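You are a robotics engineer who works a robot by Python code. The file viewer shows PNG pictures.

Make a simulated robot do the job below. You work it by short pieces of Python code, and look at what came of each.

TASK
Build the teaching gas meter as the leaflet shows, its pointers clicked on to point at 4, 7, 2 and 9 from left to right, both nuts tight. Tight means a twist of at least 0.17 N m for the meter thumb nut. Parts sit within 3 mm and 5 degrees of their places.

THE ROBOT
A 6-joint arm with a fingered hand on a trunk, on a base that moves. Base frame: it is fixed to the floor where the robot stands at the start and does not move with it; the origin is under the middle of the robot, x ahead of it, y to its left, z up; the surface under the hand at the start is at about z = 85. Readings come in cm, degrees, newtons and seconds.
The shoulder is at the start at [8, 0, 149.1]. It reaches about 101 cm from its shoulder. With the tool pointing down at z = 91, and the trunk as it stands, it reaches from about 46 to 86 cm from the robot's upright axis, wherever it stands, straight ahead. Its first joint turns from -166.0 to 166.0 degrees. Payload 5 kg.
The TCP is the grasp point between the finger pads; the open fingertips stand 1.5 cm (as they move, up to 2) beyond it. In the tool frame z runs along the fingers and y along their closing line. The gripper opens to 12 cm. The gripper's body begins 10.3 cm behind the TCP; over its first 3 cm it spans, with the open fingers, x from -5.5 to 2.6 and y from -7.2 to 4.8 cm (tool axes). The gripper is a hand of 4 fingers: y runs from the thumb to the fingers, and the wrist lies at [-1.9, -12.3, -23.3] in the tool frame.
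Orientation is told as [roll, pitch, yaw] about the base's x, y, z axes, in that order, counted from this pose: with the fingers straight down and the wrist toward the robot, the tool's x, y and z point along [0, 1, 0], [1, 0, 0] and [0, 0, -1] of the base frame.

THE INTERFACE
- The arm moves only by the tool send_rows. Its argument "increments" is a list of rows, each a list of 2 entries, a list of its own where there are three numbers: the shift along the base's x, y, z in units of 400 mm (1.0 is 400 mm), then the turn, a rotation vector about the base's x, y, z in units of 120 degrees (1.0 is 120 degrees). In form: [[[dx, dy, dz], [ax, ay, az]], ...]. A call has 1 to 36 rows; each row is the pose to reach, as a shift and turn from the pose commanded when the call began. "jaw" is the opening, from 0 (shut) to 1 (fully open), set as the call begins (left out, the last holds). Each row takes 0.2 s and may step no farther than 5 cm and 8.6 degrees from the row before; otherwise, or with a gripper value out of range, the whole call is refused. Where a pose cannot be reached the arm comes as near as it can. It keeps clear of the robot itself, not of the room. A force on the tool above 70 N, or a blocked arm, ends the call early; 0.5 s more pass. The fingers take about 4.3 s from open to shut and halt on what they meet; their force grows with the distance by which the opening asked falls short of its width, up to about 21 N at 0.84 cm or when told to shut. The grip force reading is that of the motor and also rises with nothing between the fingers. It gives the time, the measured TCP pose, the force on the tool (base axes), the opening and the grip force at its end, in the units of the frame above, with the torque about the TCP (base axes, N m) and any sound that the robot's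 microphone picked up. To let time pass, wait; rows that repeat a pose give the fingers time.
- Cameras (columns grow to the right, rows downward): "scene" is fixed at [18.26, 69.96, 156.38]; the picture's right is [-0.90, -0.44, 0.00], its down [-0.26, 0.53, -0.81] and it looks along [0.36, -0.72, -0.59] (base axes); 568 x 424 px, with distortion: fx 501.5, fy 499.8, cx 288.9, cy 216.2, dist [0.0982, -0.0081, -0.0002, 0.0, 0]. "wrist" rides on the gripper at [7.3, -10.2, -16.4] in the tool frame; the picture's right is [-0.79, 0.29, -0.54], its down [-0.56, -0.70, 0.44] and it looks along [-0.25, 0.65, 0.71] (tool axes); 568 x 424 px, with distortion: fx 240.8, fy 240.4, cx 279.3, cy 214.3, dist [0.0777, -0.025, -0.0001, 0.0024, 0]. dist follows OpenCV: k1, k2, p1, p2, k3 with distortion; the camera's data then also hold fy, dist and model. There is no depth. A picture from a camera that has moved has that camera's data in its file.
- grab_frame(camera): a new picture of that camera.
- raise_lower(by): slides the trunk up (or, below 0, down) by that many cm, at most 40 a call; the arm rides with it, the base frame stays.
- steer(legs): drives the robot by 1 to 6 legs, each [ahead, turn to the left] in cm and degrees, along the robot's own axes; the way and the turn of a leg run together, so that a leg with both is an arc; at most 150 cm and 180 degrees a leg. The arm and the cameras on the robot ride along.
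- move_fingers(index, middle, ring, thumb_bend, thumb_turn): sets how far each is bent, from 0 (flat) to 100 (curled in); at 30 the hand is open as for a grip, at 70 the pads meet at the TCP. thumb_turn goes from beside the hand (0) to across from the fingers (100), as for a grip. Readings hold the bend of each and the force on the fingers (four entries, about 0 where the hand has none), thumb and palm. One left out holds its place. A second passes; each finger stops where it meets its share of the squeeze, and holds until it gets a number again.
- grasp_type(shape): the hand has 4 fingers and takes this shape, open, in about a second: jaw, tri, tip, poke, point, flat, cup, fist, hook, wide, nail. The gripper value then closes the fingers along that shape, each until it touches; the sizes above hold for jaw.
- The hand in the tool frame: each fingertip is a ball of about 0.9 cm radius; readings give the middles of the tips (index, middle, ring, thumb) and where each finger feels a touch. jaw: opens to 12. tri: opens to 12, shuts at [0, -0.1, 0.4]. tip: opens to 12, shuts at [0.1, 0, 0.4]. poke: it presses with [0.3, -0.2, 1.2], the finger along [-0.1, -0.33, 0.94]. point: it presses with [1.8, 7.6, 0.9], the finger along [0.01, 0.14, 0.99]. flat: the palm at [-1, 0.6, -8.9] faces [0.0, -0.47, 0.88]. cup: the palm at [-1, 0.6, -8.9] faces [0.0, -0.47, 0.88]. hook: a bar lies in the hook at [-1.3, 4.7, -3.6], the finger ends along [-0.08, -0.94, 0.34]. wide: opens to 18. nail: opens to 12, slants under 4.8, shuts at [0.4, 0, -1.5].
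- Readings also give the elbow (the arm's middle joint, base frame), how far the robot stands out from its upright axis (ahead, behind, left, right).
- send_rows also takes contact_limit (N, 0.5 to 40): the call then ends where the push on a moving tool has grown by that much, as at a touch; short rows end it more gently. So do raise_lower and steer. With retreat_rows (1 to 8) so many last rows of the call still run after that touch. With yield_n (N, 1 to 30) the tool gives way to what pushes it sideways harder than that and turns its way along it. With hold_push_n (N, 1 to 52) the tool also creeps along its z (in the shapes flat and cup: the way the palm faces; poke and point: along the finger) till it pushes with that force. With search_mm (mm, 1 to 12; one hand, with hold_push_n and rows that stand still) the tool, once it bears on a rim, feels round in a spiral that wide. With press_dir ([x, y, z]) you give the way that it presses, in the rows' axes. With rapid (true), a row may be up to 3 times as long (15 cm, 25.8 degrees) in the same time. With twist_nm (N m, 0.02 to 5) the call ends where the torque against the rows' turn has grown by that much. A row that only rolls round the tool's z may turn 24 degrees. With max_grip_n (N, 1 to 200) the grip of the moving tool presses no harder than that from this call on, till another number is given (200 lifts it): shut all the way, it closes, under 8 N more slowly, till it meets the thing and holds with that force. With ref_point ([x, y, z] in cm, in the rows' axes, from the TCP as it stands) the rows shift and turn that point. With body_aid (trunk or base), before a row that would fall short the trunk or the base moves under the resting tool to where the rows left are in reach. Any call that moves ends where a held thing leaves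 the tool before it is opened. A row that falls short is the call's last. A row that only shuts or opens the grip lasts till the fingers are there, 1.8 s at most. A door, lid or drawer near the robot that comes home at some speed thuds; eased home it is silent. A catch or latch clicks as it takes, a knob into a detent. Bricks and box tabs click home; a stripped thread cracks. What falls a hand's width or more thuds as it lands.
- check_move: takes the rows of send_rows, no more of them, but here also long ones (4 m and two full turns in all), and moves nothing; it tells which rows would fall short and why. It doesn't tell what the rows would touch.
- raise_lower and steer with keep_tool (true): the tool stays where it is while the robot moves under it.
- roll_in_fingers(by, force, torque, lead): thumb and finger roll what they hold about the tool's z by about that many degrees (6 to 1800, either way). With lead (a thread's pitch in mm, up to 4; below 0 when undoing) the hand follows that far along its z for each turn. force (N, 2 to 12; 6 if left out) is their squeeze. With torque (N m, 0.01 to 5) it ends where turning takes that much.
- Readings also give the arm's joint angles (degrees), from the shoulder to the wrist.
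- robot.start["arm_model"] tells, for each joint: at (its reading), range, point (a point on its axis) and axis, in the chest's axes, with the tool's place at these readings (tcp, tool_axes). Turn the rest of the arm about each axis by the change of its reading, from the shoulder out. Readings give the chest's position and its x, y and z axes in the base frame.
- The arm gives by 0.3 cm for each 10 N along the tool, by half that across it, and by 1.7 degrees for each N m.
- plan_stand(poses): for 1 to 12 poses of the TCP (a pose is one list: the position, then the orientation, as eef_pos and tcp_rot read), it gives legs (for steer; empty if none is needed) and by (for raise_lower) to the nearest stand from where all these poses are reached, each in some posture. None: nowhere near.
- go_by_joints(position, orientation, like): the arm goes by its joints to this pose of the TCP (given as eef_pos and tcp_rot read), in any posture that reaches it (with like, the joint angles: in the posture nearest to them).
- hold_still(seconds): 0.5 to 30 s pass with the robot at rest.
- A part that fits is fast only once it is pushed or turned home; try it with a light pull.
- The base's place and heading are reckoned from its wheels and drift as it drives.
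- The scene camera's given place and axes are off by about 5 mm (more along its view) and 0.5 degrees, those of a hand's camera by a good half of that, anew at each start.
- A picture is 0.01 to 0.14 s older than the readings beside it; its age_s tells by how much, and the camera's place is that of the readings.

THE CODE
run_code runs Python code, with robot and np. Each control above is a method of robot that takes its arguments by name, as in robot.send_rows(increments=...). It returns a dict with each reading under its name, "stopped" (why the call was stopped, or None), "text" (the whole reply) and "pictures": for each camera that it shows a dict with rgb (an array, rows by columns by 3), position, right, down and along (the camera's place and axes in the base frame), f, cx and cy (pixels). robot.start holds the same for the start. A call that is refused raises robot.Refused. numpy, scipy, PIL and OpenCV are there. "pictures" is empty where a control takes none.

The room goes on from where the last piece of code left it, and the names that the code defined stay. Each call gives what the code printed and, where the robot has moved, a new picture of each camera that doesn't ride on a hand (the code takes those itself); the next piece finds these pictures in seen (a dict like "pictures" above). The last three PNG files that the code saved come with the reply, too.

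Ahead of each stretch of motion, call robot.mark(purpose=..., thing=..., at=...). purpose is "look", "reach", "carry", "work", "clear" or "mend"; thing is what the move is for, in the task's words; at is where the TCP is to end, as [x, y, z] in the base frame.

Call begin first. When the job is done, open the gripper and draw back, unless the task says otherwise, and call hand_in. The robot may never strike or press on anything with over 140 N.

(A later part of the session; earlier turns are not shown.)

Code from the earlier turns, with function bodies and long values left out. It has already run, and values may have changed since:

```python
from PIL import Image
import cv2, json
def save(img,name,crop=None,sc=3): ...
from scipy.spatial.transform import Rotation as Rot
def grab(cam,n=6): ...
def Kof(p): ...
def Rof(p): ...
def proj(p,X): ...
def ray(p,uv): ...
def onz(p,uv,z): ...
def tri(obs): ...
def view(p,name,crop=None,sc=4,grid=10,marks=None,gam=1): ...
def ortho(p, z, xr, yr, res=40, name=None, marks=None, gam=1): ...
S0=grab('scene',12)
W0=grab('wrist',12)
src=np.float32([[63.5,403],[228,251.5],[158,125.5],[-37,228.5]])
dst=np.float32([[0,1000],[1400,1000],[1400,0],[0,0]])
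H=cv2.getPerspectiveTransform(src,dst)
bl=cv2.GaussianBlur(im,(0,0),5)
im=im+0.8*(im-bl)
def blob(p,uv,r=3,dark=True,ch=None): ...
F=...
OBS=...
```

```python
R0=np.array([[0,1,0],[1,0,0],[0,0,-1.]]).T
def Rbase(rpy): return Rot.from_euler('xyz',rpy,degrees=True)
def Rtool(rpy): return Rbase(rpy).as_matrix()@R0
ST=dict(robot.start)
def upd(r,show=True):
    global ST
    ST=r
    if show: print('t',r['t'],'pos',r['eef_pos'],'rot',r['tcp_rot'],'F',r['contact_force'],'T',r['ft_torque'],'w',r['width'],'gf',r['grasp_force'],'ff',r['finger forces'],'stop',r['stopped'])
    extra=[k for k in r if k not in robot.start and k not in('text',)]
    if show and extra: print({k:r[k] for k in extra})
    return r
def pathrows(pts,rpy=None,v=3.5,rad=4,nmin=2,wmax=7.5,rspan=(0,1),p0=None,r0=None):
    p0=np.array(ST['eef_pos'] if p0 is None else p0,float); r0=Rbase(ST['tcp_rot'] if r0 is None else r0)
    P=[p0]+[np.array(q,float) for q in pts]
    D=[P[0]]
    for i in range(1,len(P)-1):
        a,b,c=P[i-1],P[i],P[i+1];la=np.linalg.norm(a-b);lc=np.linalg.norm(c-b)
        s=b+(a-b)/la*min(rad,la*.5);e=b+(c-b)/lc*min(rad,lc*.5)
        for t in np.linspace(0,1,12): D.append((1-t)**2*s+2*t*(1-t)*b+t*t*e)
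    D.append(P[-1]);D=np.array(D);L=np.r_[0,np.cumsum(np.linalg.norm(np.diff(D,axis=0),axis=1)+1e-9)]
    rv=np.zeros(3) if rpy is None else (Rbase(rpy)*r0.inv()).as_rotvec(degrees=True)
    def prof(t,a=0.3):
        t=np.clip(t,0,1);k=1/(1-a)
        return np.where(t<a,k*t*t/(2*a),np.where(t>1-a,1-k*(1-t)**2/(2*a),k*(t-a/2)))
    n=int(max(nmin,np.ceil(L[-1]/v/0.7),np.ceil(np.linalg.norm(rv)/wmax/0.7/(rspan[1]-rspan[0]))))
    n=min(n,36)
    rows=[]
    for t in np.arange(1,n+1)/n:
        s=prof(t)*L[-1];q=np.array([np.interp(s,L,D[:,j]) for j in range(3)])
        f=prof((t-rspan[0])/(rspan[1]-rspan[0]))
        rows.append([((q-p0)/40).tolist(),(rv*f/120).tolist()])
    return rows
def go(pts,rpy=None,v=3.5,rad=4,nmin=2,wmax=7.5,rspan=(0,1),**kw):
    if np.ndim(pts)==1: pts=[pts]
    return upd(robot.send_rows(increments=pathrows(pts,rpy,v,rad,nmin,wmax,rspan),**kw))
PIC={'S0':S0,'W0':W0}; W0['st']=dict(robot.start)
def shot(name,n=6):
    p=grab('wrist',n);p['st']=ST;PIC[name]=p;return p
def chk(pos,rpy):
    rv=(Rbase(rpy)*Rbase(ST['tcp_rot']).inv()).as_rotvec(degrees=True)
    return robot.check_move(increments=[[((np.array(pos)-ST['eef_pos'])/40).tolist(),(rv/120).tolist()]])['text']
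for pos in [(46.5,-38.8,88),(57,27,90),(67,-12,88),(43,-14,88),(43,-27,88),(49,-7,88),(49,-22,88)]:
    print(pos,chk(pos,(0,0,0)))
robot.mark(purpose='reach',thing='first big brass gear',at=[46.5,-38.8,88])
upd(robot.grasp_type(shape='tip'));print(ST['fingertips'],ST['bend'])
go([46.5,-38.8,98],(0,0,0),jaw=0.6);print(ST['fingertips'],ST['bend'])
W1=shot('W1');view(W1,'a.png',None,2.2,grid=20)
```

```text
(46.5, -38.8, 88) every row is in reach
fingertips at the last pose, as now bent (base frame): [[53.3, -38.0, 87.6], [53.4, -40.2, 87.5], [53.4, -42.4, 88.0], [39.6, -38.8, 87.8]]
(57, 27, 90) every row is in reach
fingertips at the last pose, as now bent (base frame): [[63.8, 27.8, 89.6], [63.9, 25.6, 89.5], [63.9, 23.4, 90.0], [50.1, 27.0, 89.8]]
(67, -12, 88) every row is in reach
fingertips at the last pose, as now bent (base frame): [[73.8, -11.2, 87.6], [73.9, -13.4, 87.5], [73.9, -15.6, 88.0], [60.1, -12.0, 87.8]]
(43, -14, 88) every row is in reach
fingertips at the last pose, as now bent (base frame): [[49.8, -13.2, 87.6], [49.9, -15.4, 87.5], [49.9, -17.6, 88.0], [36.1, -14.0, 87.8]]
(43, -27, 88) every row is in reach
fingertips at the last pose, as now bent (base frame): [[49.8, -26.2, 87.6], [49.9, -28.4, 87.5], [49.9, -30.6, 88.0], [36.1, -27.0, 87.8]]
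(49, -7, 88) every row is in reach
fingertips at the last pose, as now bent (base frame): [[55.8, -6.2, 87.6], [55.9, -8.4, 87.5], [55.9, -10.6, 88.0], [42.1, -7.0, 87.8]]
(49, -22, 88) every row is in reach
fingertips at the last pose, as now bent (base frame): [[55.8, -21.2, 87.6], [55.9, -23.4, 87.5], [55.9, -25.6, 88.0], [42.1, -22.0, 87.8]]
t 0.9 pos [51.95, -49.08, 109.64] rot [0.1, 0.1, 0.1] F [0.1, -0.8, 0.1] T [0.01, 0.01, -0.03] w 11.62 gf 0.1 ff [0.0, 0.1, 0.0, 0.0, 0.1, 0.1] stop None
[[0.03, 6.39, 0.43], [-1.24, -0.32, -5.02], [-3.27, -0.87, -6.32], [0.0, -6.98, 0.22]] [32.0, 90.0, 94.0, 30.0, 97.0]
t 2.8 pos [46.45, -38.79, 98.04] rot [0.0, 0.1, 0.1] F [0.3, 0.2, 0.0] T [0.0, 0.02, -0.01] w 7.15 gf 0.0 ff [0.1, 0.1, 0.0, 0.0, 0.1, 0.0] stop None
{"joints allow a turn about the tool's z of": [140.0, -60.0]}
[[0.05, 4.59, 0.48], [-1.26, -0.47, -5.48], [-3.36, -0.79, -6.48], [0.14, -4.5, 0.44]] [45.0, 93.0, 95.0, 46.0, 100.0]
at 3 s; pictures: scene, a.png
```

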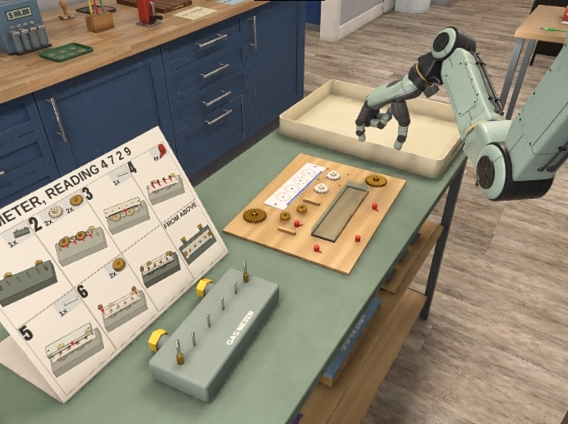

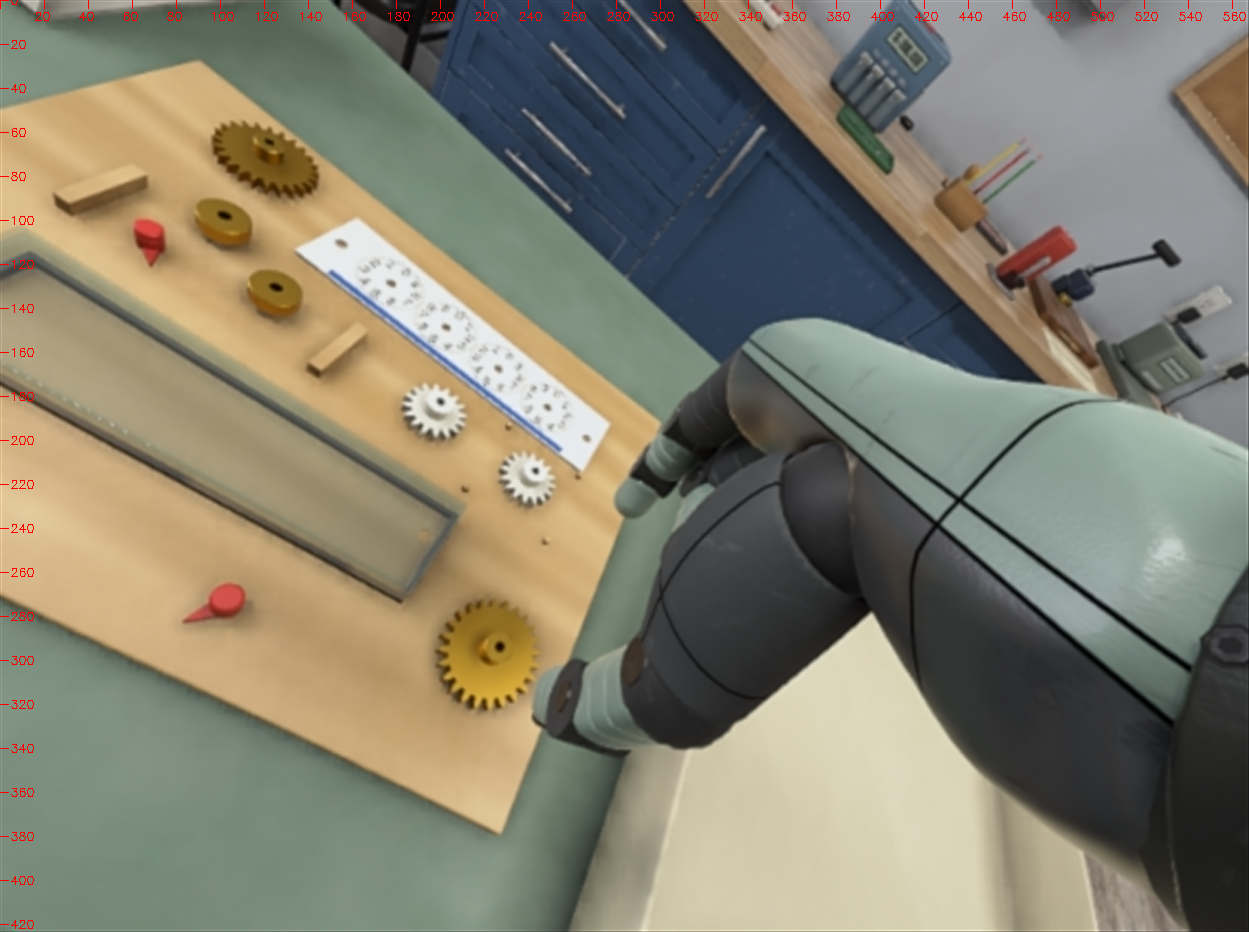

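```python
from scipy.optimize import least_squares
OB={}
def add(pn,k,uv,r=None,dark=True):
    uv=np.array(uv,float)
    if r: uv=blob(PIC[pn],uv,r,dark)
    OB[(pn,k)]=uv; return uv
for pn,k,uv in OBS: OB[(pn,k)]=uv
add('S0','w1',(321,185),1.5);add('S0','w2',(333,172),1.5);add('S0','g1',(376.2,176.2));add('S0','g3',(254,210.3))
add('S0','c1',(300,152.5));add('S0','c2',(406.3,179.7));add('S0','c3',(222,230));add('S0','n1',(284.8,214.3),1.8)
add('W0','c1',(219.3,209.5));add('W0','c2',(86,398.5))
for k,uv in {'g1':(227,294),'g3':(122.5,65),'w1':(200,182.5),'w2':(243.3,214),'hL':(155,110.7),'h1':(177.7,128.7),'h2':(202.7,148.6),'h3':(226.3,167.7),'h4':(248.7,185),'hR':(266.7,199),'n2':(125.3,130.5),'n1':(102,98)}.items():
    print(k,add('W1',k,uv,3.5).round(1))
add('W1','c2',(227.3,379));add('W1','c3',(91,27.5))
for pn,l in {'W0':[(131.5,216),(166,236.5),(100,245),(140.5,267.3)],'W1':[(231,194),(262.7,216.5),(211,222.3),(248,246)],'S0':[(317.7,179),(327,168.3),(339,185),(347.7,174)]}.items():
    for i,uv in enumerate(l): pass
CAL=np.zeros(12);PT={};DV={}
def corr(p,c=None,dv=None):
    c=CAL if c is None else c
    q=dict(p);R=Rof(p)
    u,_,vt=np.linalg.svd(R);R=u@vt
    d=c[6:12] if p['f']>400 else c[:6]
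    if dv is not None: d=d+dv
    q['position']=p['position']+R.T@d[:3]
    R2=Rot.from_rotvec(d[3:],degrees=True).as_matrix()@R
    q['right'],q['down'],q['along']=R2
    return q
def fproj(p,P):
    Xc=(np.atleast_2d(P)-p['position'])@Rof(p).T
    x=Xc[:,0]/Xc[:,2];y=Xc[:,1]/Xc[:,2];r2=x*x+y*y;k1,k2,p1,p2,_=p['dist'];f=1+k1*r2+k2*r2*r2
    return np.c_[(x*f+2*p1*x*y+p2*(r2+2*x*x))*p['f']+p['cx'],(y*f+p1*(r2+2*y*y)+2*p2*x*y)*p['fy']+p['cy']]
EXTRA=[]
def ba(show=True):
    global CAL,PT,DV
    ks=sorted({k for _,k in OB if sum(kk==k for _,kk in OB)>=2});vs=sorted({v for v,k in OB if k in ks})
    X0=[tri([(corr(PIC[v]),uv) for (v,kk),uv in OB.items() if kk==k])[0] for k in ks]
    idx={v:[i for i,k in enumerate(ks) if (v,k) in OB] for v in vs}
    U={v:np.array([OB[(v,ks[i])] for i in idx[v]]) for v in vs}
    Wt={v:np.array([0.7 if ks[i][0]=='c' else 0.25 for i in idx[v]])[:,None] for v in vs}
    def res(x,det=False):
        c=x[:12];X=x[12:12+3*len(ks)].reshape(-1,3);dv=x[12+3*len(ks):].reshape(-1,6)
        r=[c/np.array([.2,.2,.25,.2,.2,.2,.4,.4,.7,.35,.35,.35]),(dv/np.array([.025]*3+[.05]*3)).ravel()];D={}
        for j,v in enumerate(vs):
            e=fproj(corr(PIC[v],c,dv[j]),X[idx[v]])-U[v];D[v]=e;r.append((e/Wt[v]).ravel())
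        for f in EXTRA: r.append(np.ravel(f(c,dict(zip(ks,X)))))
        return D if det else np.concatenate(r)
    s=least_squares(res,np.r_[CAL,np.ravel(X0),np.zeros(6*len(vs))],loss='soft_l1',f_scale=2)
    CAL=s.x[:12];X=s.x[12:12+3*len(ks)].reshape(-1,3);PT=dict(zip(ks,X));DV=dict(zip(vs,s.x[12+3*len(ks):].reshape(-1,6)))
    sd=np.sqrt(np.diag(np.linalg.inv(s.jac.T@s.jac)))
    print('CAL',CAL.round(2),'sd',sd[:6].round(2))
    D=res(s.x,True)
    print({v:round(float(np.sqrt((e**2).mean())),2) for v,e in D.items()})
    for v,e in D.items():
        for i,ee in zip(idx[v],e):
            if np.abs(ee).max()>0.9: print('  out',v,ks[i],ee.round(1))
    for i,k in enumerate(ks):
        if show is True or (show and any(k.startswith(t) for t in show)): print(k,X[i].round(2),sd[12+3*i:15+3*i].round(2))
def C(n): return corr(PIC[n],None,DV.get(n))
ba()
def tipsW(st): return np.array(st['eef_pos'])+np.array(st['fingertips'])@Rtool(st['tcp_rot']).T
def sph(p,X,r,n=16):
    d=X-p['position'];d/=np.linalg.norm(d);a=np.cross(d,[0,0,1.]);a/=np.linalg.norm(a);b=np.cross(d,a)
    t=np.linspace(0,2*np.pi,n,endpoint=False);return fproj(p,X+r*(np.outer(np.cos(t),a)+np.outer(np.sin(t),b)))
T=tipsW(ST)
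view(C('W1'),'a.png',(170,160,320,350),6,marks=np.r_[sph(C('W1'),T[0],.9),sph(C('W1'),T[3],.9)])
view(C('W1'),'b.png',(40,40,180,160),8)
```

```text
g1 [227.  293.7]
g3 [122.3  64.4]
w1 [200.1 182.4]
w2 [243.3 213.8]
hL [155.  110.5]
h1 [177.7 128.6]
h2 [202.6 148.6]
h3 [226.3 167.4]
h4 [248.7 185. ]
hR [266.5 199. ]
n2 [125.3 130.4]
n1 [101.9  97.8]
CAL [ 0.06 -0.03 -0.01 -0.05 -0.05 -0.1   0.06  0.26 -0.08  0.22 -0.13  0.25] sd [0.2  0.19 0.24 0.19 0.15 0.14]
{'S0': 0.18, 'W0': 0.07, 'W1': 0.12}
c1 [ 70.54 -43.91  85.78] [0.33 0.28 0.37]
c2 [ 39.74 -43.25  85.67] [0.24 0.24 0.31]
c3 [71.47 -4.07 85.47] [0.29 0.28 0.31]
g1 [ 46.49 -38.85  87.42] [0.24 0.23 0.26]
g3 [ 67.19 -11.63  87.33] [0.26 0.25 0.27]
h1 [ 64.81 -21.66  85.95] [0.25 0.24 0.27]
h2 [ 64.48 -26.03  85.98] [0.25 0.24 0.27]
h3 [ 64.18 -30.4   85.98] [0.26 0.24 0.27]
h4 [ 63.82 -34.79  85.99] [0.26 0.24 0.27]
hL [ 65.01 -18.    86.01] [0.25 0.24 0.27]
hR [ 63.52 -38.46  86.12] [0.26 0.24 0.28]
n1 [ 60.38 -13.97  86.93] [0.24 0.24 0.26]
n2 [ 58.19 -18.45  86.96] [0.24 0.23 0.26]
w1 [ 57.69 -28.93  87.3 ] [0.24 0.23 0.26]
w2 [ 57.33 -36.05  87.32] [0.25 0.23 0.26]
at 3 s; pictures: a.png, b.png
```

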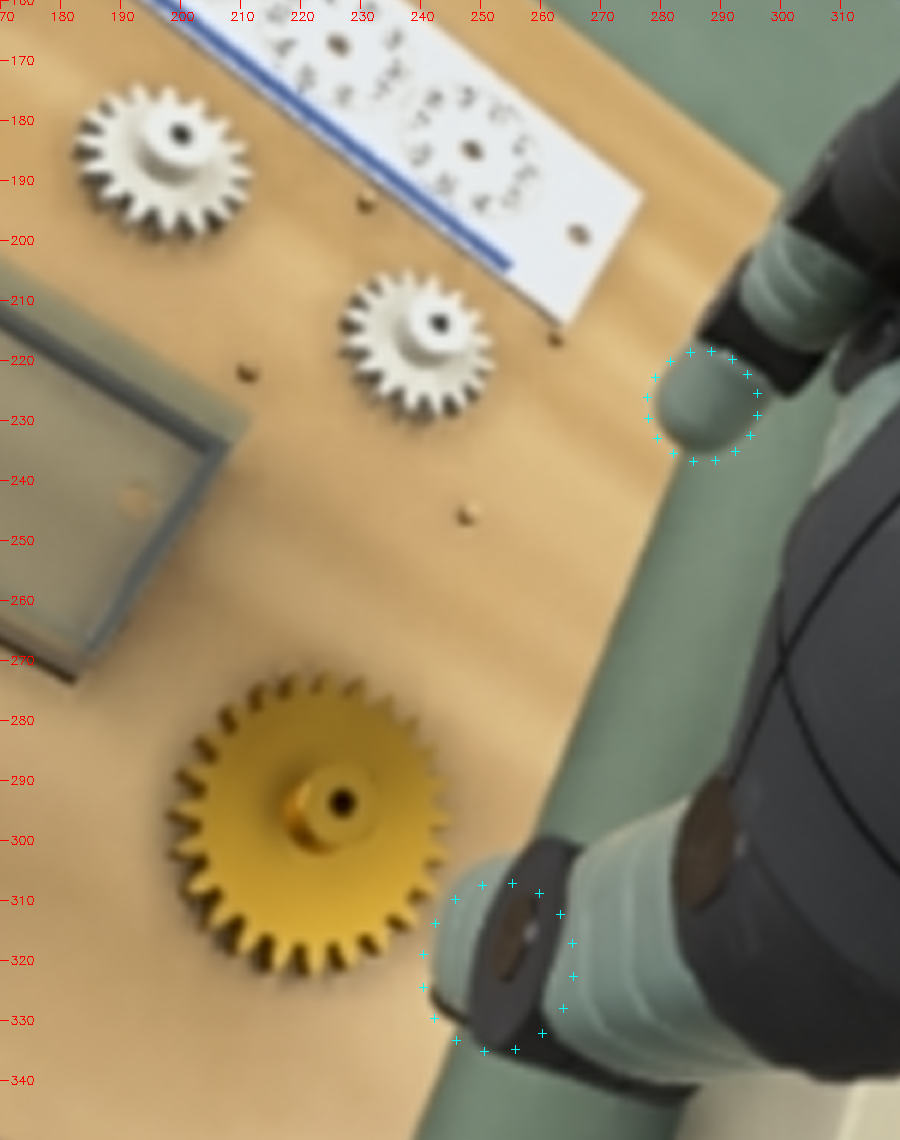

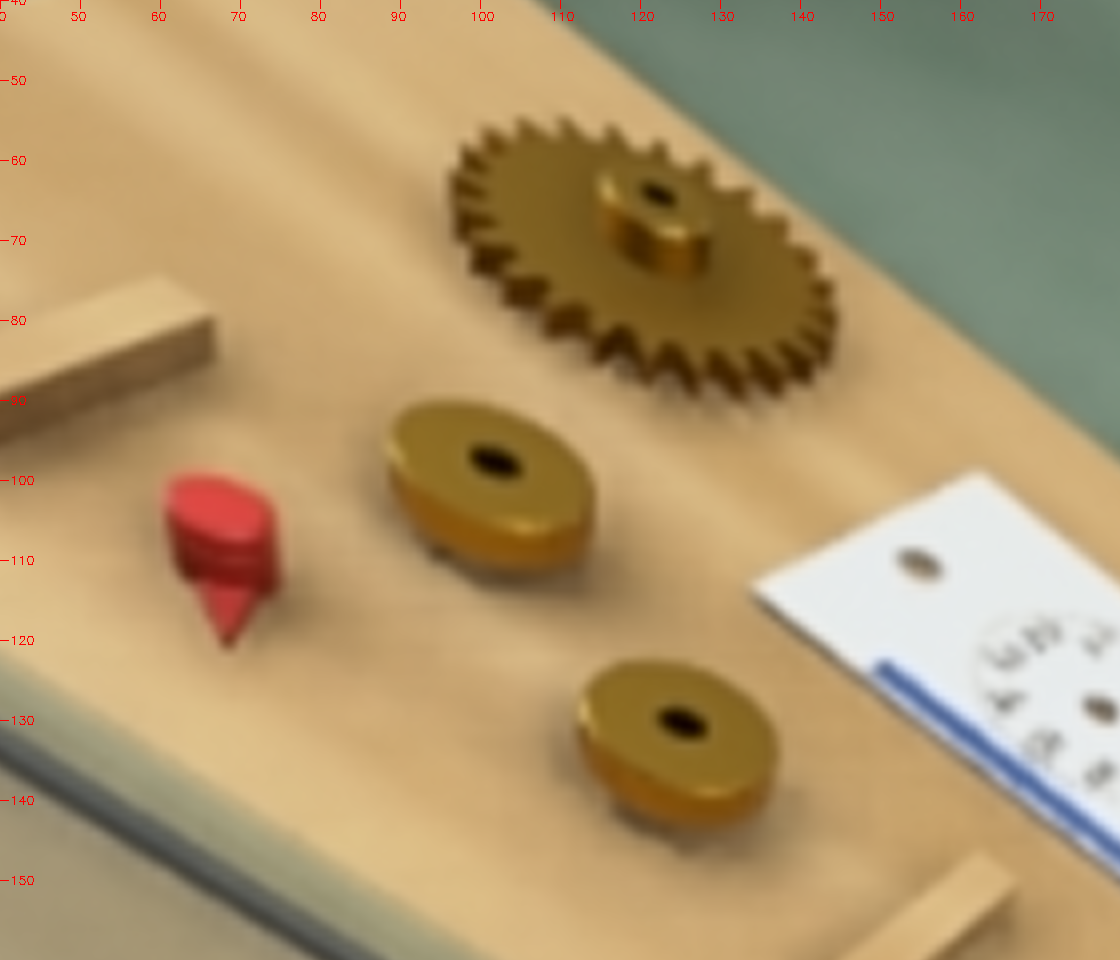

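```python
def circ(c,r,n=24):
    t=np.linspace(0,2*np.pi,n,endpoint=False);return np.array(c)+np.c_[r*np.cos(t),r*np.sin(t),0*t]
def cat(names,out,cols=None):
    ims=[Image.open(n) for n in names];cols=cols or len(ims);w=max(i.width for i in ims);h=max(i.height for i in ims)
    o=Image.new('RGB',(w*cols,h*(-(-len(ims)//cols))))
    for k,i in enumerate(ims): o.paste(i,(w*(k%cols),h*(k//cols)))
    o.save(out)
    import os
    for n in set(names): os.remove(n)
ns=[]
for k,R in [('g1',2.8),('g3',2.8),('w1',2.0)]:
    for dz in (0,0.8,1.0):
        X=PT[k]-[0,0,dz];n=f't{len(ns)}.png';ns.append(n)
        ortho(C('W1'),X[2],(X[0]-3.5,X[0]+3.5),(X[1]-3.5,X[1]+3.5),55,n,marks=np.r_[circ(X,R),circ(X,.8,12)] if dz else circ(X,.8,12),gam=0.8)
cat(ns,'a.png',3)
```

```text
at 3 s; pictures: a.png
```

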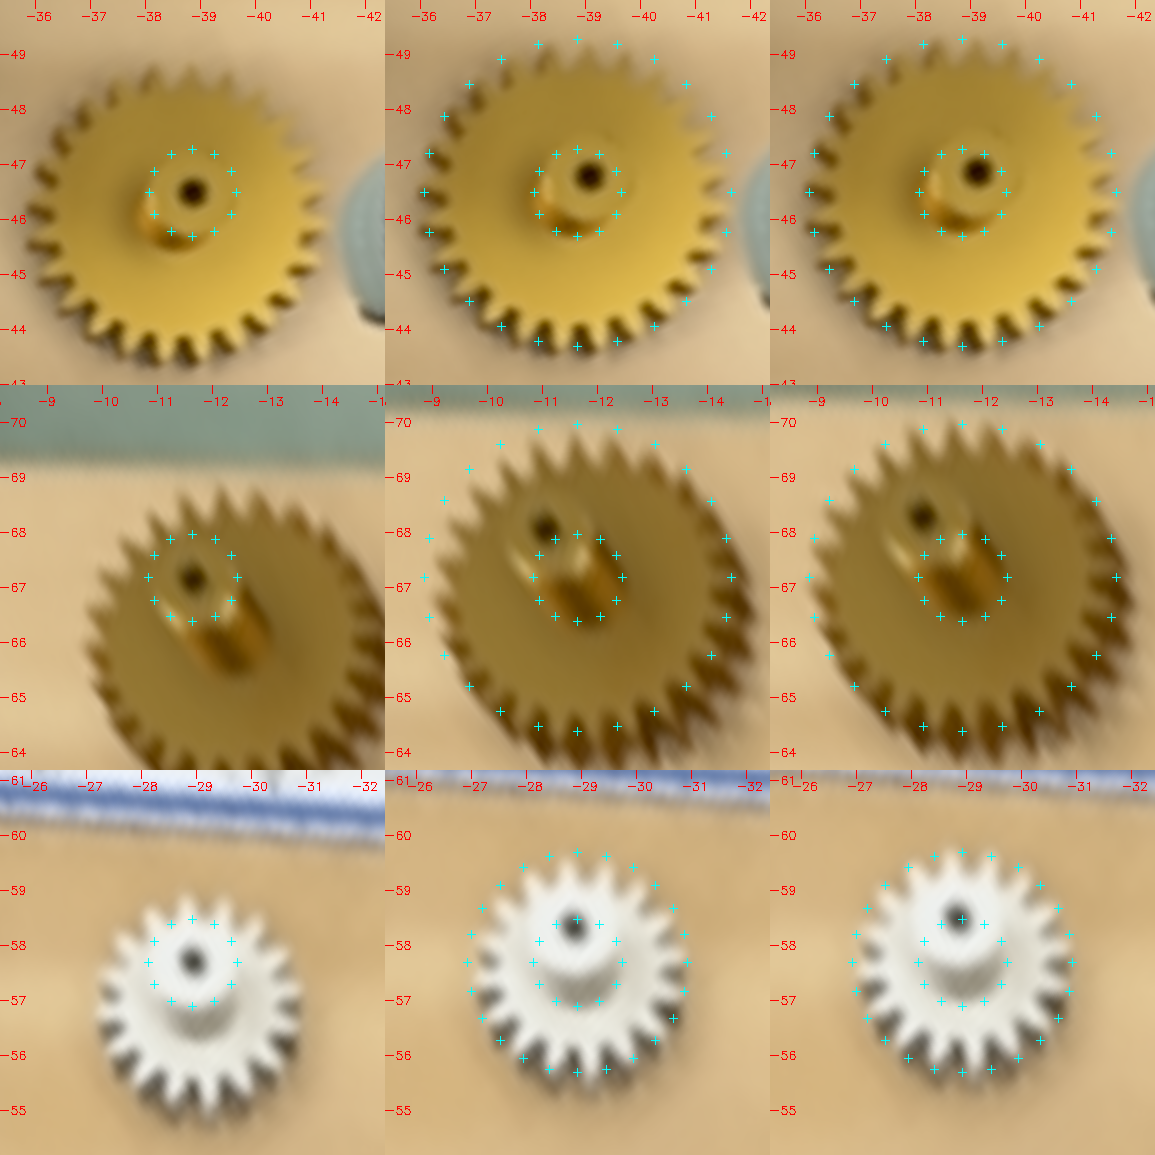

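```python
go([46.5,-38.92,89.6],(0,0,0),jaw=0.24,v=2.5);print(ST['fingertips'],ST['bend'])
W2=shot('W2')
def track(pn,keys,r=3.5,maxd=3):
    p=corr(PIC[pn]);out=[]
    for k in keys:
        uv=fproj(p,PT[k])[0]
        if not(6<uv[0]<562 and 6<uv[1]<418): continue
        d=np.linalg.norm(PT[k]-p['position']);rr=max(3,0.55*240/d)
        b=blob(PIC[pn],uv,rr)
        if np.linalg.norm(b-uv)<maxd: OB[(pn,k)]=b;out.append(b);print(k,(b-uv).round(1),end='; ')
    print();return out
m=track('W2',['g1','g3','w1','w2','hL','h1','h2','h3','h4','n1','n2'])
T=tipsW(ST)
view(C('W2'),'a.png',None,2.2,grid=20,marks=m)
view(C('W2'),'b.png',(215,215,335,325),8,marks=np.r_[sph(C('W2'),T[0],.85),sph(C('W2'),T[3],.95)])
```

```text
t 4.3 pos [46.54, -38.99, 89.47] rot [0.2, 0.1, 0.1] F [-0.5, 0.3, 0.9] T [-0.02, -0.02, -0.01] w 2.85 gf 0.0 ff [0.0, 0.0, 0.0, 0.0, 0.1, 0.0] stop None
{"joints allow a turn about the tool's z of": [200.0, -90.0]}
[[0.04, 2.28, 0.51], [-1.07, -0.43, -5.63], [-3.15, -0.76, -6.52], [0.03, -2.54, 0.43]] [59.0, 93.0, 95.0, 60.0, 100.0]
g1 [ 1.1 -0.3]; w1 [ 1.3 -0.8]; w2 [ 1.3 -0.8]; hL [ 0.8 -0.5]; h1 [ 0.7 -0.9]; h2 [ 0.9 -0.8]; h3 [ 0.9 -0.6]; h4 [ 1.3 -0.7]; n1 [ 0.4 -1.3]; n2 [ 0.6 -1.1];
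at 4 s; pictures: scene, a.png, b.png
```

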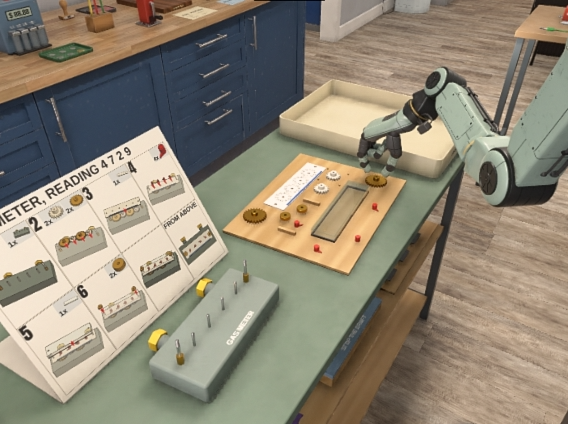

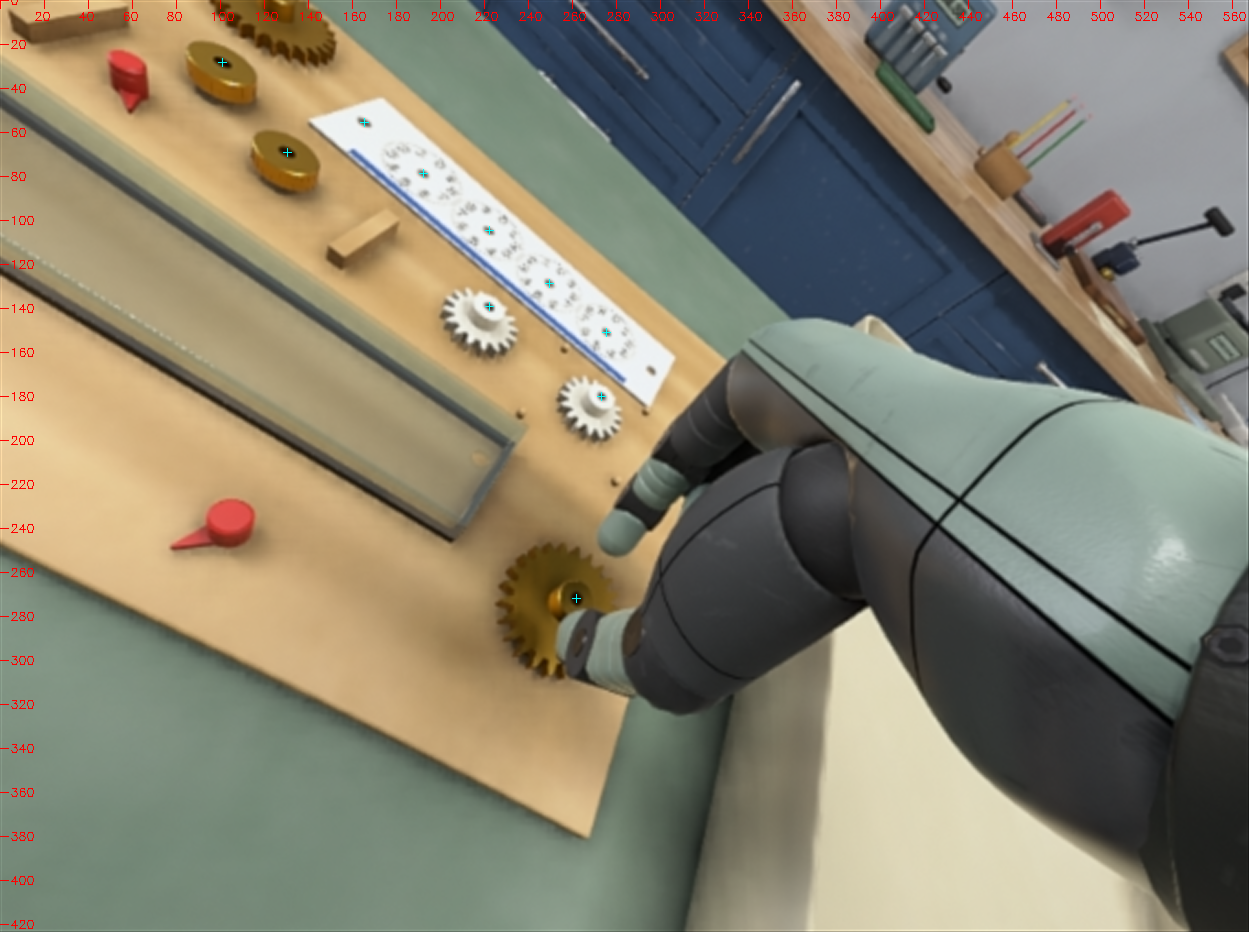

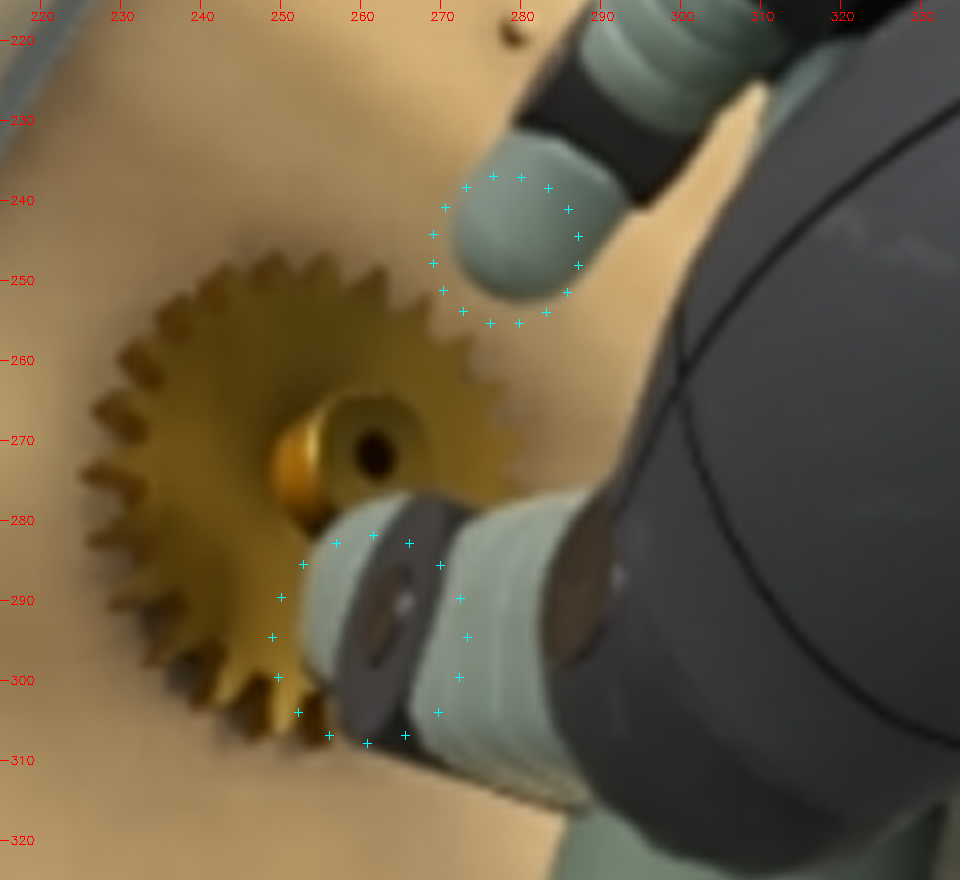

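```python
for n in ['W0','W1','W2']:
    p=PIC[n];st=p['st'];Rt=Rtool(st['tcp_rot'])
    print(n,((p['position']-st['eef_pos'])@Rt).round(3),(Rof(p)@Rt).round(4).tolist())
p=robot.start['pictures']['wrist'];Rt=Rtool(robot.start['tcp_rot']);print((p['position']-robot.start['eef_pos'])@Rt,Rof(p)@Rt)
print(robot.check_move(increments=[[[0,0,0],[0,0,0]]]))
print(ST['text']);print(ST['pictures'].keys())
ba()
```

```text
W0 [  7.366 -10.116 -16.41 ] [[-0.7896, 0.2861, -0.5429], [-0.5585, -0.7013, 0.4429], [-0.2541, 0.6529, 0.7135]]
W1 [  7.338 -10.066 -16.282] [[-0.7892, 0.286, -0.5434], [-0.5592, -0.7003, 0.4436], [-0.2536, 0.654, 0.7127]]
W2 [  7.296 -10.176 -16.557] [[-0.7885, 0.2853, -0.5449], [-0.5594, -0.7007, 0.4427], [-0.2555, 0.6539, 0.7122]]
[  7.36626792 -10.11588665 -16.40953791] [[-0.78955585  0.28607609 -0.54287898]
 [-0.55854927 -0.70130102  0.4428505 ]
 [-0.25408346  0.6529068   0.71351918]]
{'stopped': None, 'text': 'every row is in reach\nfingertips at the last pose, as now bent (base frame): [[48.9, -38.8, 89.0], [46.1, -40.0, 95.1], [45.7, -42.1, 96.0], [44.1, -38.9, 89.1]]', 'every row is in reach': '', 'fingertips at the last pose, as now bent (base frame)': [[48.9, -38.8, 89.0], [46.1, -40.0, 95.1], [45.7, -42.1, 96.0], [44.1, -38.9, 89.1]], 'pictures': {}}
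t: 4.3
eef_pos: [46.54, -38.99, 89.47]
tcp_rot: [0.2, 0.1, 0.1]
contact_force: [-0.5, 0.3, 0.9]
ft_torque: [-0.02, -0.02, -0.01]
width: 2.85
grasp_force: 0.0
shape: tip
bend: [59.0, 93.0, 95.0, 60.0, 100.0]
finger forces: [0.0, 0.0, 0.0, 0.0, 0.1, 0.0]
fingertips: [[0.04, 2.28, 0.51], [-1.07, -0.43, -5.63], [-3.15, -0.76, -6.52], [0.03, -2.54, 0.43]]
joint angles: [57.3, 15.3, 0.0, 84.5, 31.0, -79.4, -57.6]
elbow: [15.75, -12.46, 110.84]
joints allow a turn about the tool's z of: [200.0, -90.0]
trunk travel left (down, up): [-77.1, 6.9]
robot x, y, heading: [0.05, 0.17, -0.2]
stands out: [52.0, 29.6, 33.8, 46.3]
chest position: [0.04, 0.08, 149.09]
chest axes: [[1.0, 0.0, 0.0], [0.0, 1.0, 0.0001], [0.0, -0.0001, 1.0]]
dict_keys([])
CAL [ 0.04 -0.05 -0.03 -0.03 -0.04 -0.11  0.14  0.22  0.38  0.15 -0.17  0.24] sd [0.19 0.19 0.24 0.17 0.13 0.12]
{'S0': 0.21, 'W0': 0.09, 'W1': 0.13, 'W2': 0.09}
c1 [ 70.33 -43.85  86.03] [0.32 0.27 0.36]
c2 [ 39.72 -43.18  85.89] [0.24 0.22 0.3 ]
c3 [71.3  -4.22 85.68] [0.28 0.26 0.28]
g1 [ 46.43 -38.81  87.63] [0.23 0.21 0.24]
g3 [ 67.03 -11.74  87.53] [0.24 0.23 0.25]
h1 [ 64.65 -21.72  86.18] [0.24 0.23 0.25]
h2 [ 64.32 -26.07  86.21] [0.24 0.23 0.25]
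h3 [ 64.02 -30.42  86.21] [0.24 0.23 0.25]
h4 [ 63.65 -34.78  86.27] [0.24 0.23 0.25]
hL [ 64.87 -18.07  86.21] [0.24 0.23 0.25]
hR [ 63.36 -38.42  86.36] [0.25 0.23 0.26]
n1 [ 60.24 -14.06  87.16] [0.23 0.23 0.24]
n2 [ 58.07 -18.52  87.18] [0.23 0.22 0.24]
w1 [ 57.57 -28.95  87.54] [0.23 0.22 0.24]
w2 [ 57.2  -36.02  87.58] [0.24 0.22 0.24]
at 4 s; pictures: scene
```

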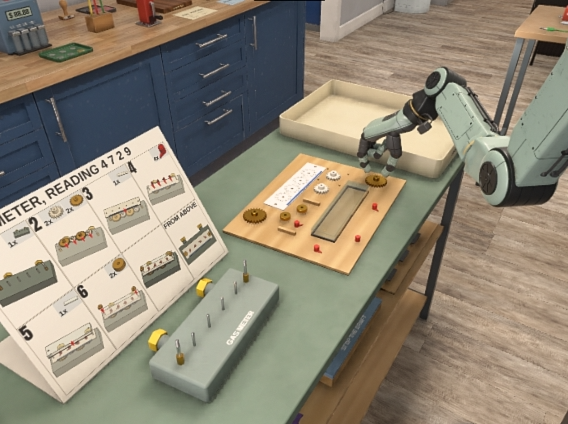

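```python
CAMP=np.array([7.33,-10.16,-16.41]);CAMR=np.mean([Rof(PIC[n])@Rtool(PIC[n]['st']['tcp_rot']) for n in['W0','W1','W2']],0)
u,_,vt=np.linalg.svd(CAMR);CAMR=u@vt
def setpose(p,pos,rpy):
    Rt=Rtool(rpy);p['position']=np.array(pos)+Rt@CAMP;p['right'],p['down'],p['along']=CAMR@Rt.T;p['tcp']=np.array(pos);p['rpy']=np.array(rpy)
def campose(p):
    Rt=(CAMR.T@Rof(p)).T;u,_,vt=np.linalg.svd(Rt);Rt=u@vt
    return p['position']-Rt@CAMP,Rot.from_matrix(Rt@R0.T).as_euler('xyz',degrees=True)
for n,c,r in [('W0',(52,-49,109.6),(0,0,0)),('W1',(46.55,-38.72,97.96),(-.1,-.1,-.1)),('W2',(46.6,-38.85,89.52),(-.1,-.2,-.2))]:
    p=PIC[n];p['cam']=campose(p);p['cmd']=(np.array(c),np.array(r));p['rd']=(np.array(p['st']['eef_pos']),np.array(p['st']['tcp_rot']))
    print(n,np.round(p['cam'],2).tolist(),p['cmd'],p['rd'])
for i in range(3): print(np.round(campose(robot.grab_frame(camera='wrist')['pictures']['wrist']),2).tolist())
for src in ['cam','cmd','rd']:
    for n in['W0','W1','W2']: setpose(PIC[n],*PIC[n][src])
    print(src);ba(['g','hL','hR']);print({k:v.round(2).tolist() for k,v in DV.items()})
W2b=grab('wrist');print(blob(W2b,OB[('W2','g1')],5),OB[('W2','g1')])
```

```text
W0 [[52.0, -49.02, 109.62], [0.14, 0.15, 0.09]] (array([ 52. , -49. , 109.6]), array([0, 0, 0])) (array([ 51.97, -49.07, 109.63]), array([0.1, 0.1, 0.1]))
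W1 [[46.55, -38.77, 97.91], [0.03, 0.08, 0.13]] (array([ 46.55, -38.72,  97.96]), array([-0.1, -0.1, -0.1])) (array([ 46.45, -38.79,  98.04]), array([0. , 0.1, 0.1]))
W2 [[46.53, -39.05, 89.63], [0.13, 0.07, 0.08]] (array([ 46.6 , -38.85,  89.52]), array([-0.1, -0.2, -0.2])) (array([ 46.54, -38.99,  89.47]), array([0.2, 0.1, 0.1]))
[[46.53, -39.05, 89.63], [0.13, 0.07, 0.08]]
[[46.53, -39.05, 89.63], [0.13, 0.07, 0.08]]
[[46.53, -39.05, 89.63], [0.13, 0.07, 0.08]]
cam
CAL [ 0.04 -0.05 -0.03 -0.03 -0.04 -0.11  0.14  0.22  0.38  0.15 -0.17  0.24] sd [0.19 0.19 0.24 0.17 0.13 0.12]
{'S0': 0.21, 'W0': 0.09, 'W1': 0.13, 'W2': 0.09}
g1 [ 46.43 -38.81  87.63] [0.23 0.21 0.24]
g3 [ 67.03 -11.74  87.53] [0.24 0.23 0.25]
hL [ 64.87 -18.07  86.21] [0.24 0.23 0.25]
hR [ 63.36 -38.42  86.36] [0.25 0.23 0.26]
{'S0': [0.0, 0.0, 0.0, 0.0, -0.0, 0.0], 'W0': [-0.01, 0.0, 0.0, 0.01, 0.02, 0.01], 'W1': [0.03, -0.01, -0.02, -0.03, -0.05, -0.03], 'W2': [-0.02, 0.01, 0.01, 0.02, 0.03, 0.0]}
cmd
CAL [ 0.06 -0.03 -0.04 -0.19  0.12 -0.29  0.04  0.29  0.14  0.15 -0.07 -0.13] sd [0.2  0.19 0.24 0.18 0.13 0.13]
{'S0': 0.2, 'W0': 0.1, 'W1': 0.13, 'W2': 0.11}
g1 [ 46.59 -38.65  87.39] [0.23 0.22 0.24]
g3 [ 67.28 -11.54  87.57] [0.24 0.24 0.25]
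hL [ 65.11 -17.89  86.2 ] [0.24 0.23 0.25]
hR [ 63.57 -38.31  86.27] [0.25 0.23 0.26]
{'S0': [0.0, 0.0, 0.0, 0.0, -0.0, -0.0], 'W0': [-0.0, -0.0, -0.0, 0.0, -0.0, -0.01], 'W1': [-0.01, -0.02, 0.01, -0.04, -0.0, -0.01], 'W2': [0.01, 0.02, -0.01, 0.02, 0.01, 0.0]}
rd
CAL [ 0.07 -0.02 -0.   -0.19  0.07 -0.18  0.04  0.31 -0.21  0.19 -0.11  0.16] sd [0.2  0.19 0.24 0.18 0.13 0.12]
{'S0': 0.19, 'W0': 0.12, 'W1': 0.15, 'W2': 0.09}
g1 [ 46.51 -38.79  87.41] [0.23 0.22 0.24]
g3 [ 67.2  -11.51  87.43] [0.24 0.24 0.25]
hL [ 65.04 -17.89  86.07] [0.24 0.23 0.25]
hR [ 63.54 -38.38  86.19] [0.25 0.23 0.26]
{'S0': [0.0, 0.0, -0.0, 0.0, -0.0, 0.0], 'W0': [0.0, 0.0, -0.0, 0.0, 0.01, 0.0], 'W1': [-0.01, -0.02, 0.02, -0.01, -0.01, -0.02], 'W2': [0.01, 0.01, -0.02, -0.0, 0.01, 0.0]}
[261.82723486 271.78780718] [261.81904688 271.78870154]
at 4 s; pictures: none, as the robot has not moved
```

```python
import inspect
for n in['W0','W1','W2']:
    p=PIC[n];setpose(p,(p['cam'][0]+p['rd'][0])/2,(p['cam'][1]+p['rd'][1])/2)
CUR=np.array([46.55,-38.98,89.54]);CURR=np.array([0.1,0.05,0.05])
def upd(r,show=True):
    global ST
    ST=r
    if show: print('t',r['t'],'pos',r['eef_pos'],'rot',r['tcp_rot'],'F',r['contact_force'],'T',r['ft_torque'],'w',r['width'],'gf',r['grasp_force'],'ff',r['finger forces'],'tips',r['fingertips'][0],r['fingertips'][3],'stop',r['stopped'])
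    extra=[k for k in r if k not in robot.start and k not in('text',"joints allow a turn about the tool's z of")]
    if show and extra: print('   ',{k:r[k] for k in extra})
    return r
def send(rows,sync=False,**kw):
    # CUR = estimate of the commanded (unloaded) pose
    global CUR,CURR
    r=upd(robot.send_rows(increments=rows,**kw))
    pp=CUR+np.array(rows[-1][0])*40;rr=(Rot.from_rotvec(np.array(rows[-1][1])*120,degrees=True)*Rbase(CURR)).as_euler('xyz',degrees=True)
    F=np.array(r['contact_force']);F=np.where(np.abs(F)>1.5,F,0)
    m=np.array(r['eef_pos'])-F*[.015,.015,.03];mr=np.array(r['tcp_rot'])
    if r['stopped'] or sync or any(k in kw for k in('hold_push_n','yield_n')) or np.abs(m-pp).max()>0.3:
        CUR=np.where(np.abs(m-pp)>0.15,m,0.5*m+0.5*pp)
    else: CUR=0.75*pp+0.25*m
    CURR=np.where(np.abs(mr-rr)>0.8,mr,0.8*rr+0.2*mr)
    return r
def go(pts,rpy=None,v=3.5,rad=4,nmin=2,wmax=7.5,rspan=(0,1),hold=0,**kw):
    if np.ndim(pts)==1: pts=[pts]
    rows=pathrows(pts,rpy,v,rad,nmin,wmax,rspan,CUR,CURR)
    return send(rows+[rows[-1]]*hold,**kw)
def rowsabs(P): return [[((np.array(q)-CUR)/40).tolist(),[0,0,0]] for q in P]
def still(n=1,**kw): return send([[[0,0,0],[0,0,0]]]*n,**kw)
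def shot(name,n=6):
    p=grab('wrist',n);p['st']=ST;PIC[name]=p;p['cam']=campose(p)
    setpose(p,(p['cam'][0]+ST['eef_pos'])/2,(p['cam'][1]+ST['tcp_rot'])/2);return p
x,y=46.5,-38.84
send(rowsabs([(x,y,z) for z in [89.1,88.65,88.35]+list(np.arange(88.2,87.35,-0.08))]),contact_limit=2)
print(CUR)
W3=shot('W3');T=tipsW(ST)
view(C('W3'),'b.png',(215,205,335,315),8,marks=np.r_[sph(C('W3'),T[0],.85),sph(C('W3'),T[3],.95)])
```

```text
t 6.2 pos [46.54, -38.76, 88.18] rot [0.1, 0.2, 0.1] F [-0.1, 0.2, 0.2] T [0.02, 0.02, 0.02] w 2.73 gf 0.1 ff [0.1, 0.0, 0.0, 0.0, 0.4, 0.1] tips [0.08, 2.34, 0.5] [0.03, -2.54, 0.43] stop stopped in row 7: the force on the tool changed by as much as was asked; the commanded pose now lies on the row's line, as far along as the tool got
    {'touch': [None, None, None, [0.38, -2.89, 1.6]], 'stopped in row 7': "the force on the tool changed by as much as was asked; the commanded pose now lies on the row's line, as far along as the tool got"}
[ 46.52 -38.8   88.18]
at 6 s; pictures: scene, b.png
```

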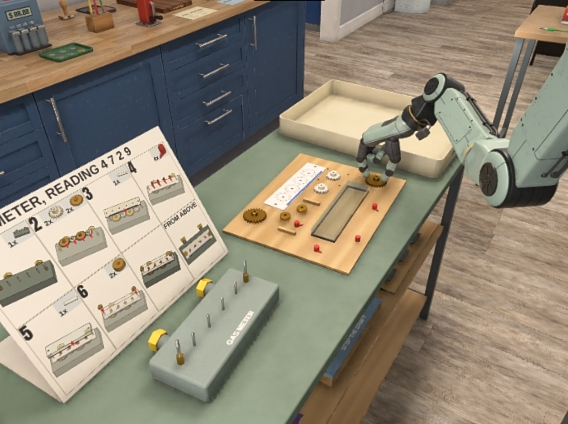

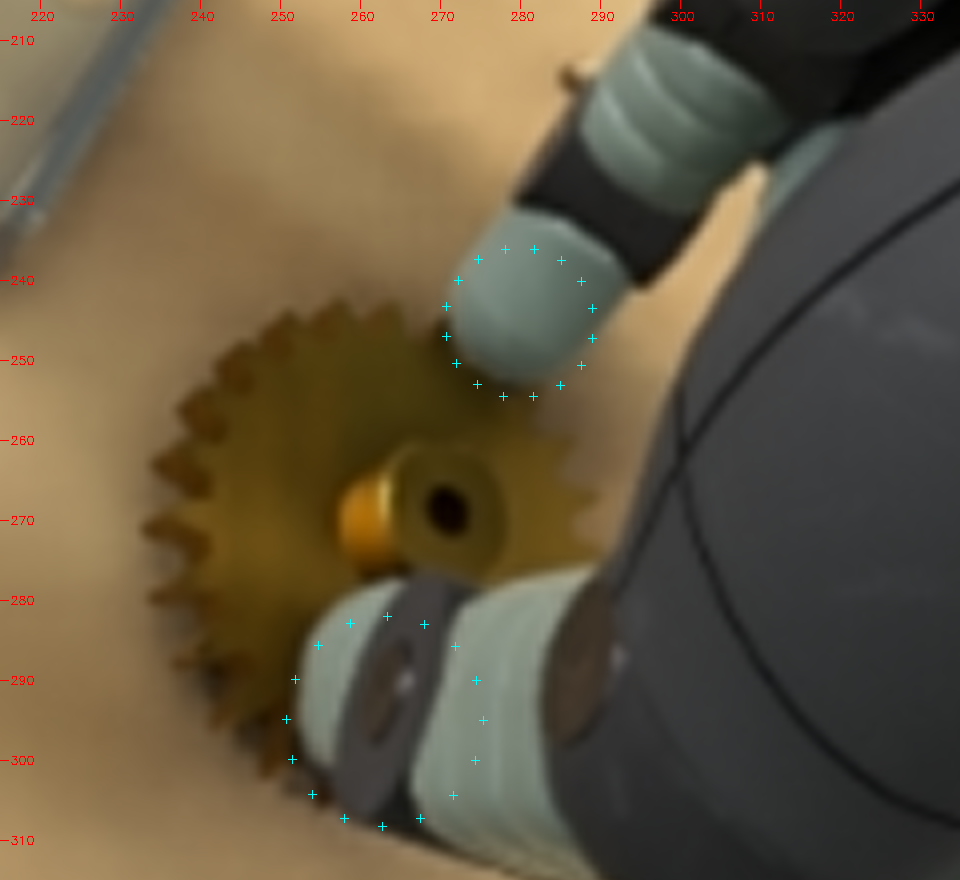

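```python
m=track('W3',['g1','w1','w2','hL','h1','h2','h3','h4','n1','n2'])
still(2,jaw=0,max_grip_n=9,hold_push_n=1)
W4=shot('W4');T=tipsW(ST)
view(C('W4'),'b.png',(215,205,335,315),8,marks=np.r_[sph(C('W4'),T[0],.85),sph(C('W4'),T[3],.95)])
```

```text
g1 [-0.4 -0.1]; w1 [-0.1  0.1]; w2 [-0.3 -0. ]; hL [-0.1  0.5]; h1 [-0.3  0.3]; h2 [-0.2  0.4]; h3 [-0.3  0.1]; h4 [-0.3  0. ]; n1 [-0.1  0.5]; n2 [-0.1  0.4]; 
t 8.1 pos [46.51, -38.88, 88.27] rot [0.0, 0.0, 0.0] F [0.1, -1.1, 2.1] T [0.03, 0.03, 0.0] w 0.9 gf 5.1 ff [6.5, 0.1, 0.0, 0.0, 7.1, 0.0] tips [0.32, 1.02, 0.47] [0.0, -1.81, 0.34] stop None
    {'mean force': [-0.97, -0.29, 1.61], 'touch': [[0.15, 0.41, 0.69], None, None, [-0.01, -1.15, 0.62]]}
at 8 s; pictures: scene, b.png
```

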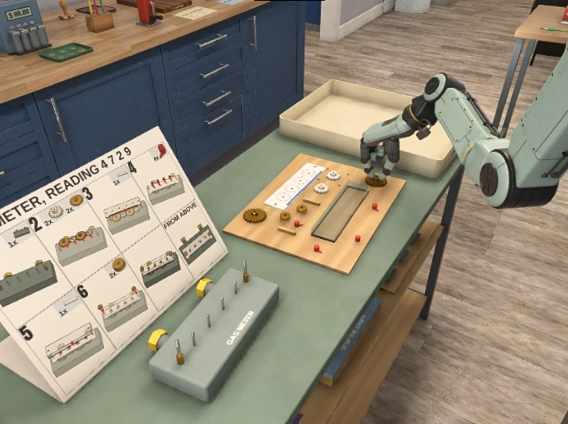

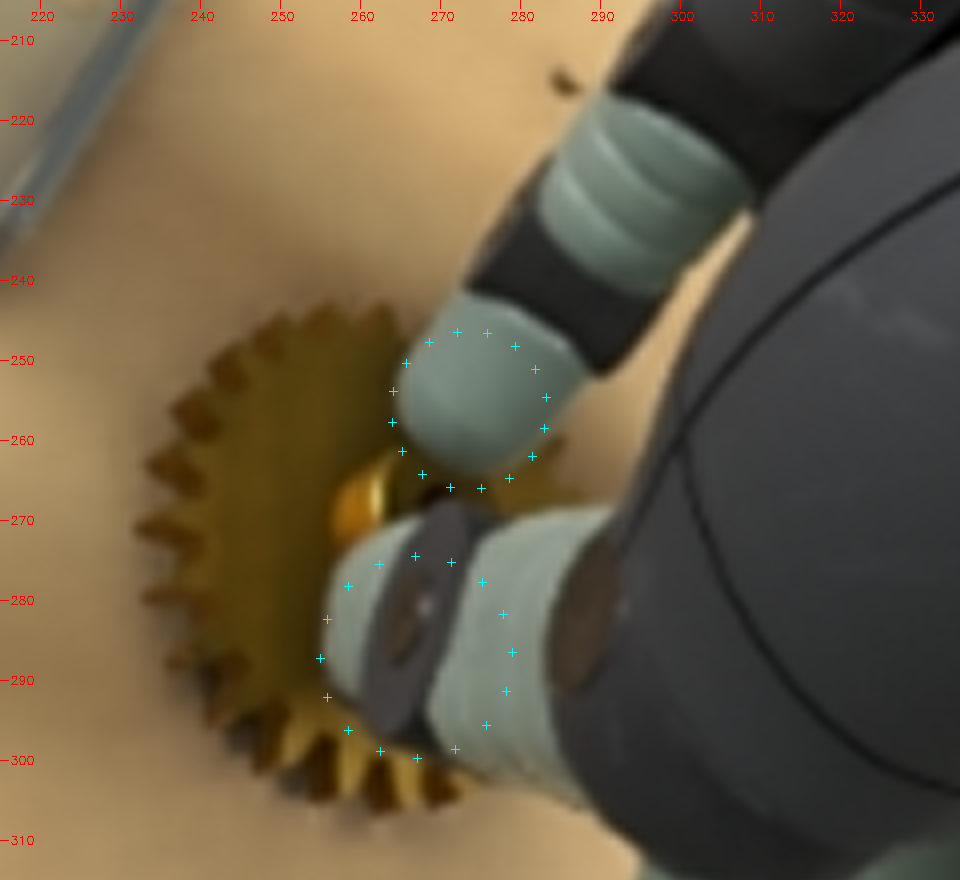

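```python
robot.mark(purpose='carry',thing='first big brass gear',at=[56,27,91])
go([46.5,-38.85,92],v=1.2)
W5=shot('W5');T=tipsW(ST)
view(C('W5'),'b.png',(215,205,335,315),8)
S=grab('scene');view(S,'a.png',(330,120,430,210),8)
print(onz(corr(S0),[(180,362),(194,345),(209,326.5),(223,309),(235.5,293),(245.5,280)],89))
```

```text
t 9.1 pos [46.48, -38.89, 90.93] rot [-0.2, -0.1, -0.1] F [0.0, -0.6, -0.3] T [0.0, 0.01, -0.02] w 0.15 gf 0.1 ff [0.0, 0.1, 0.0, 0.0, 0.0, 0.0] tips [0.27, 0.7, 0.51] [0.05, -1.32, 0.28] stop stopped in row 4: the held thing left the tool; the commanded pose is now the measured one
    {'stopped in row 4': 'the held thing left the tool; the commanded pose is now the measured one'}
[[56.22928381 31.80533936 89.        ]
 [56.19050013 28.05412809 89.        ]
 [56.18182522 23.66091878 89.        ]
 [56.20381149 19.1715464  89.        ]
 [56.27586393 14.76337711 89.        ]
 [56.36557652 10.942327   89.        ]]
at 9 s; pictures: scene, b.png, a.png
```

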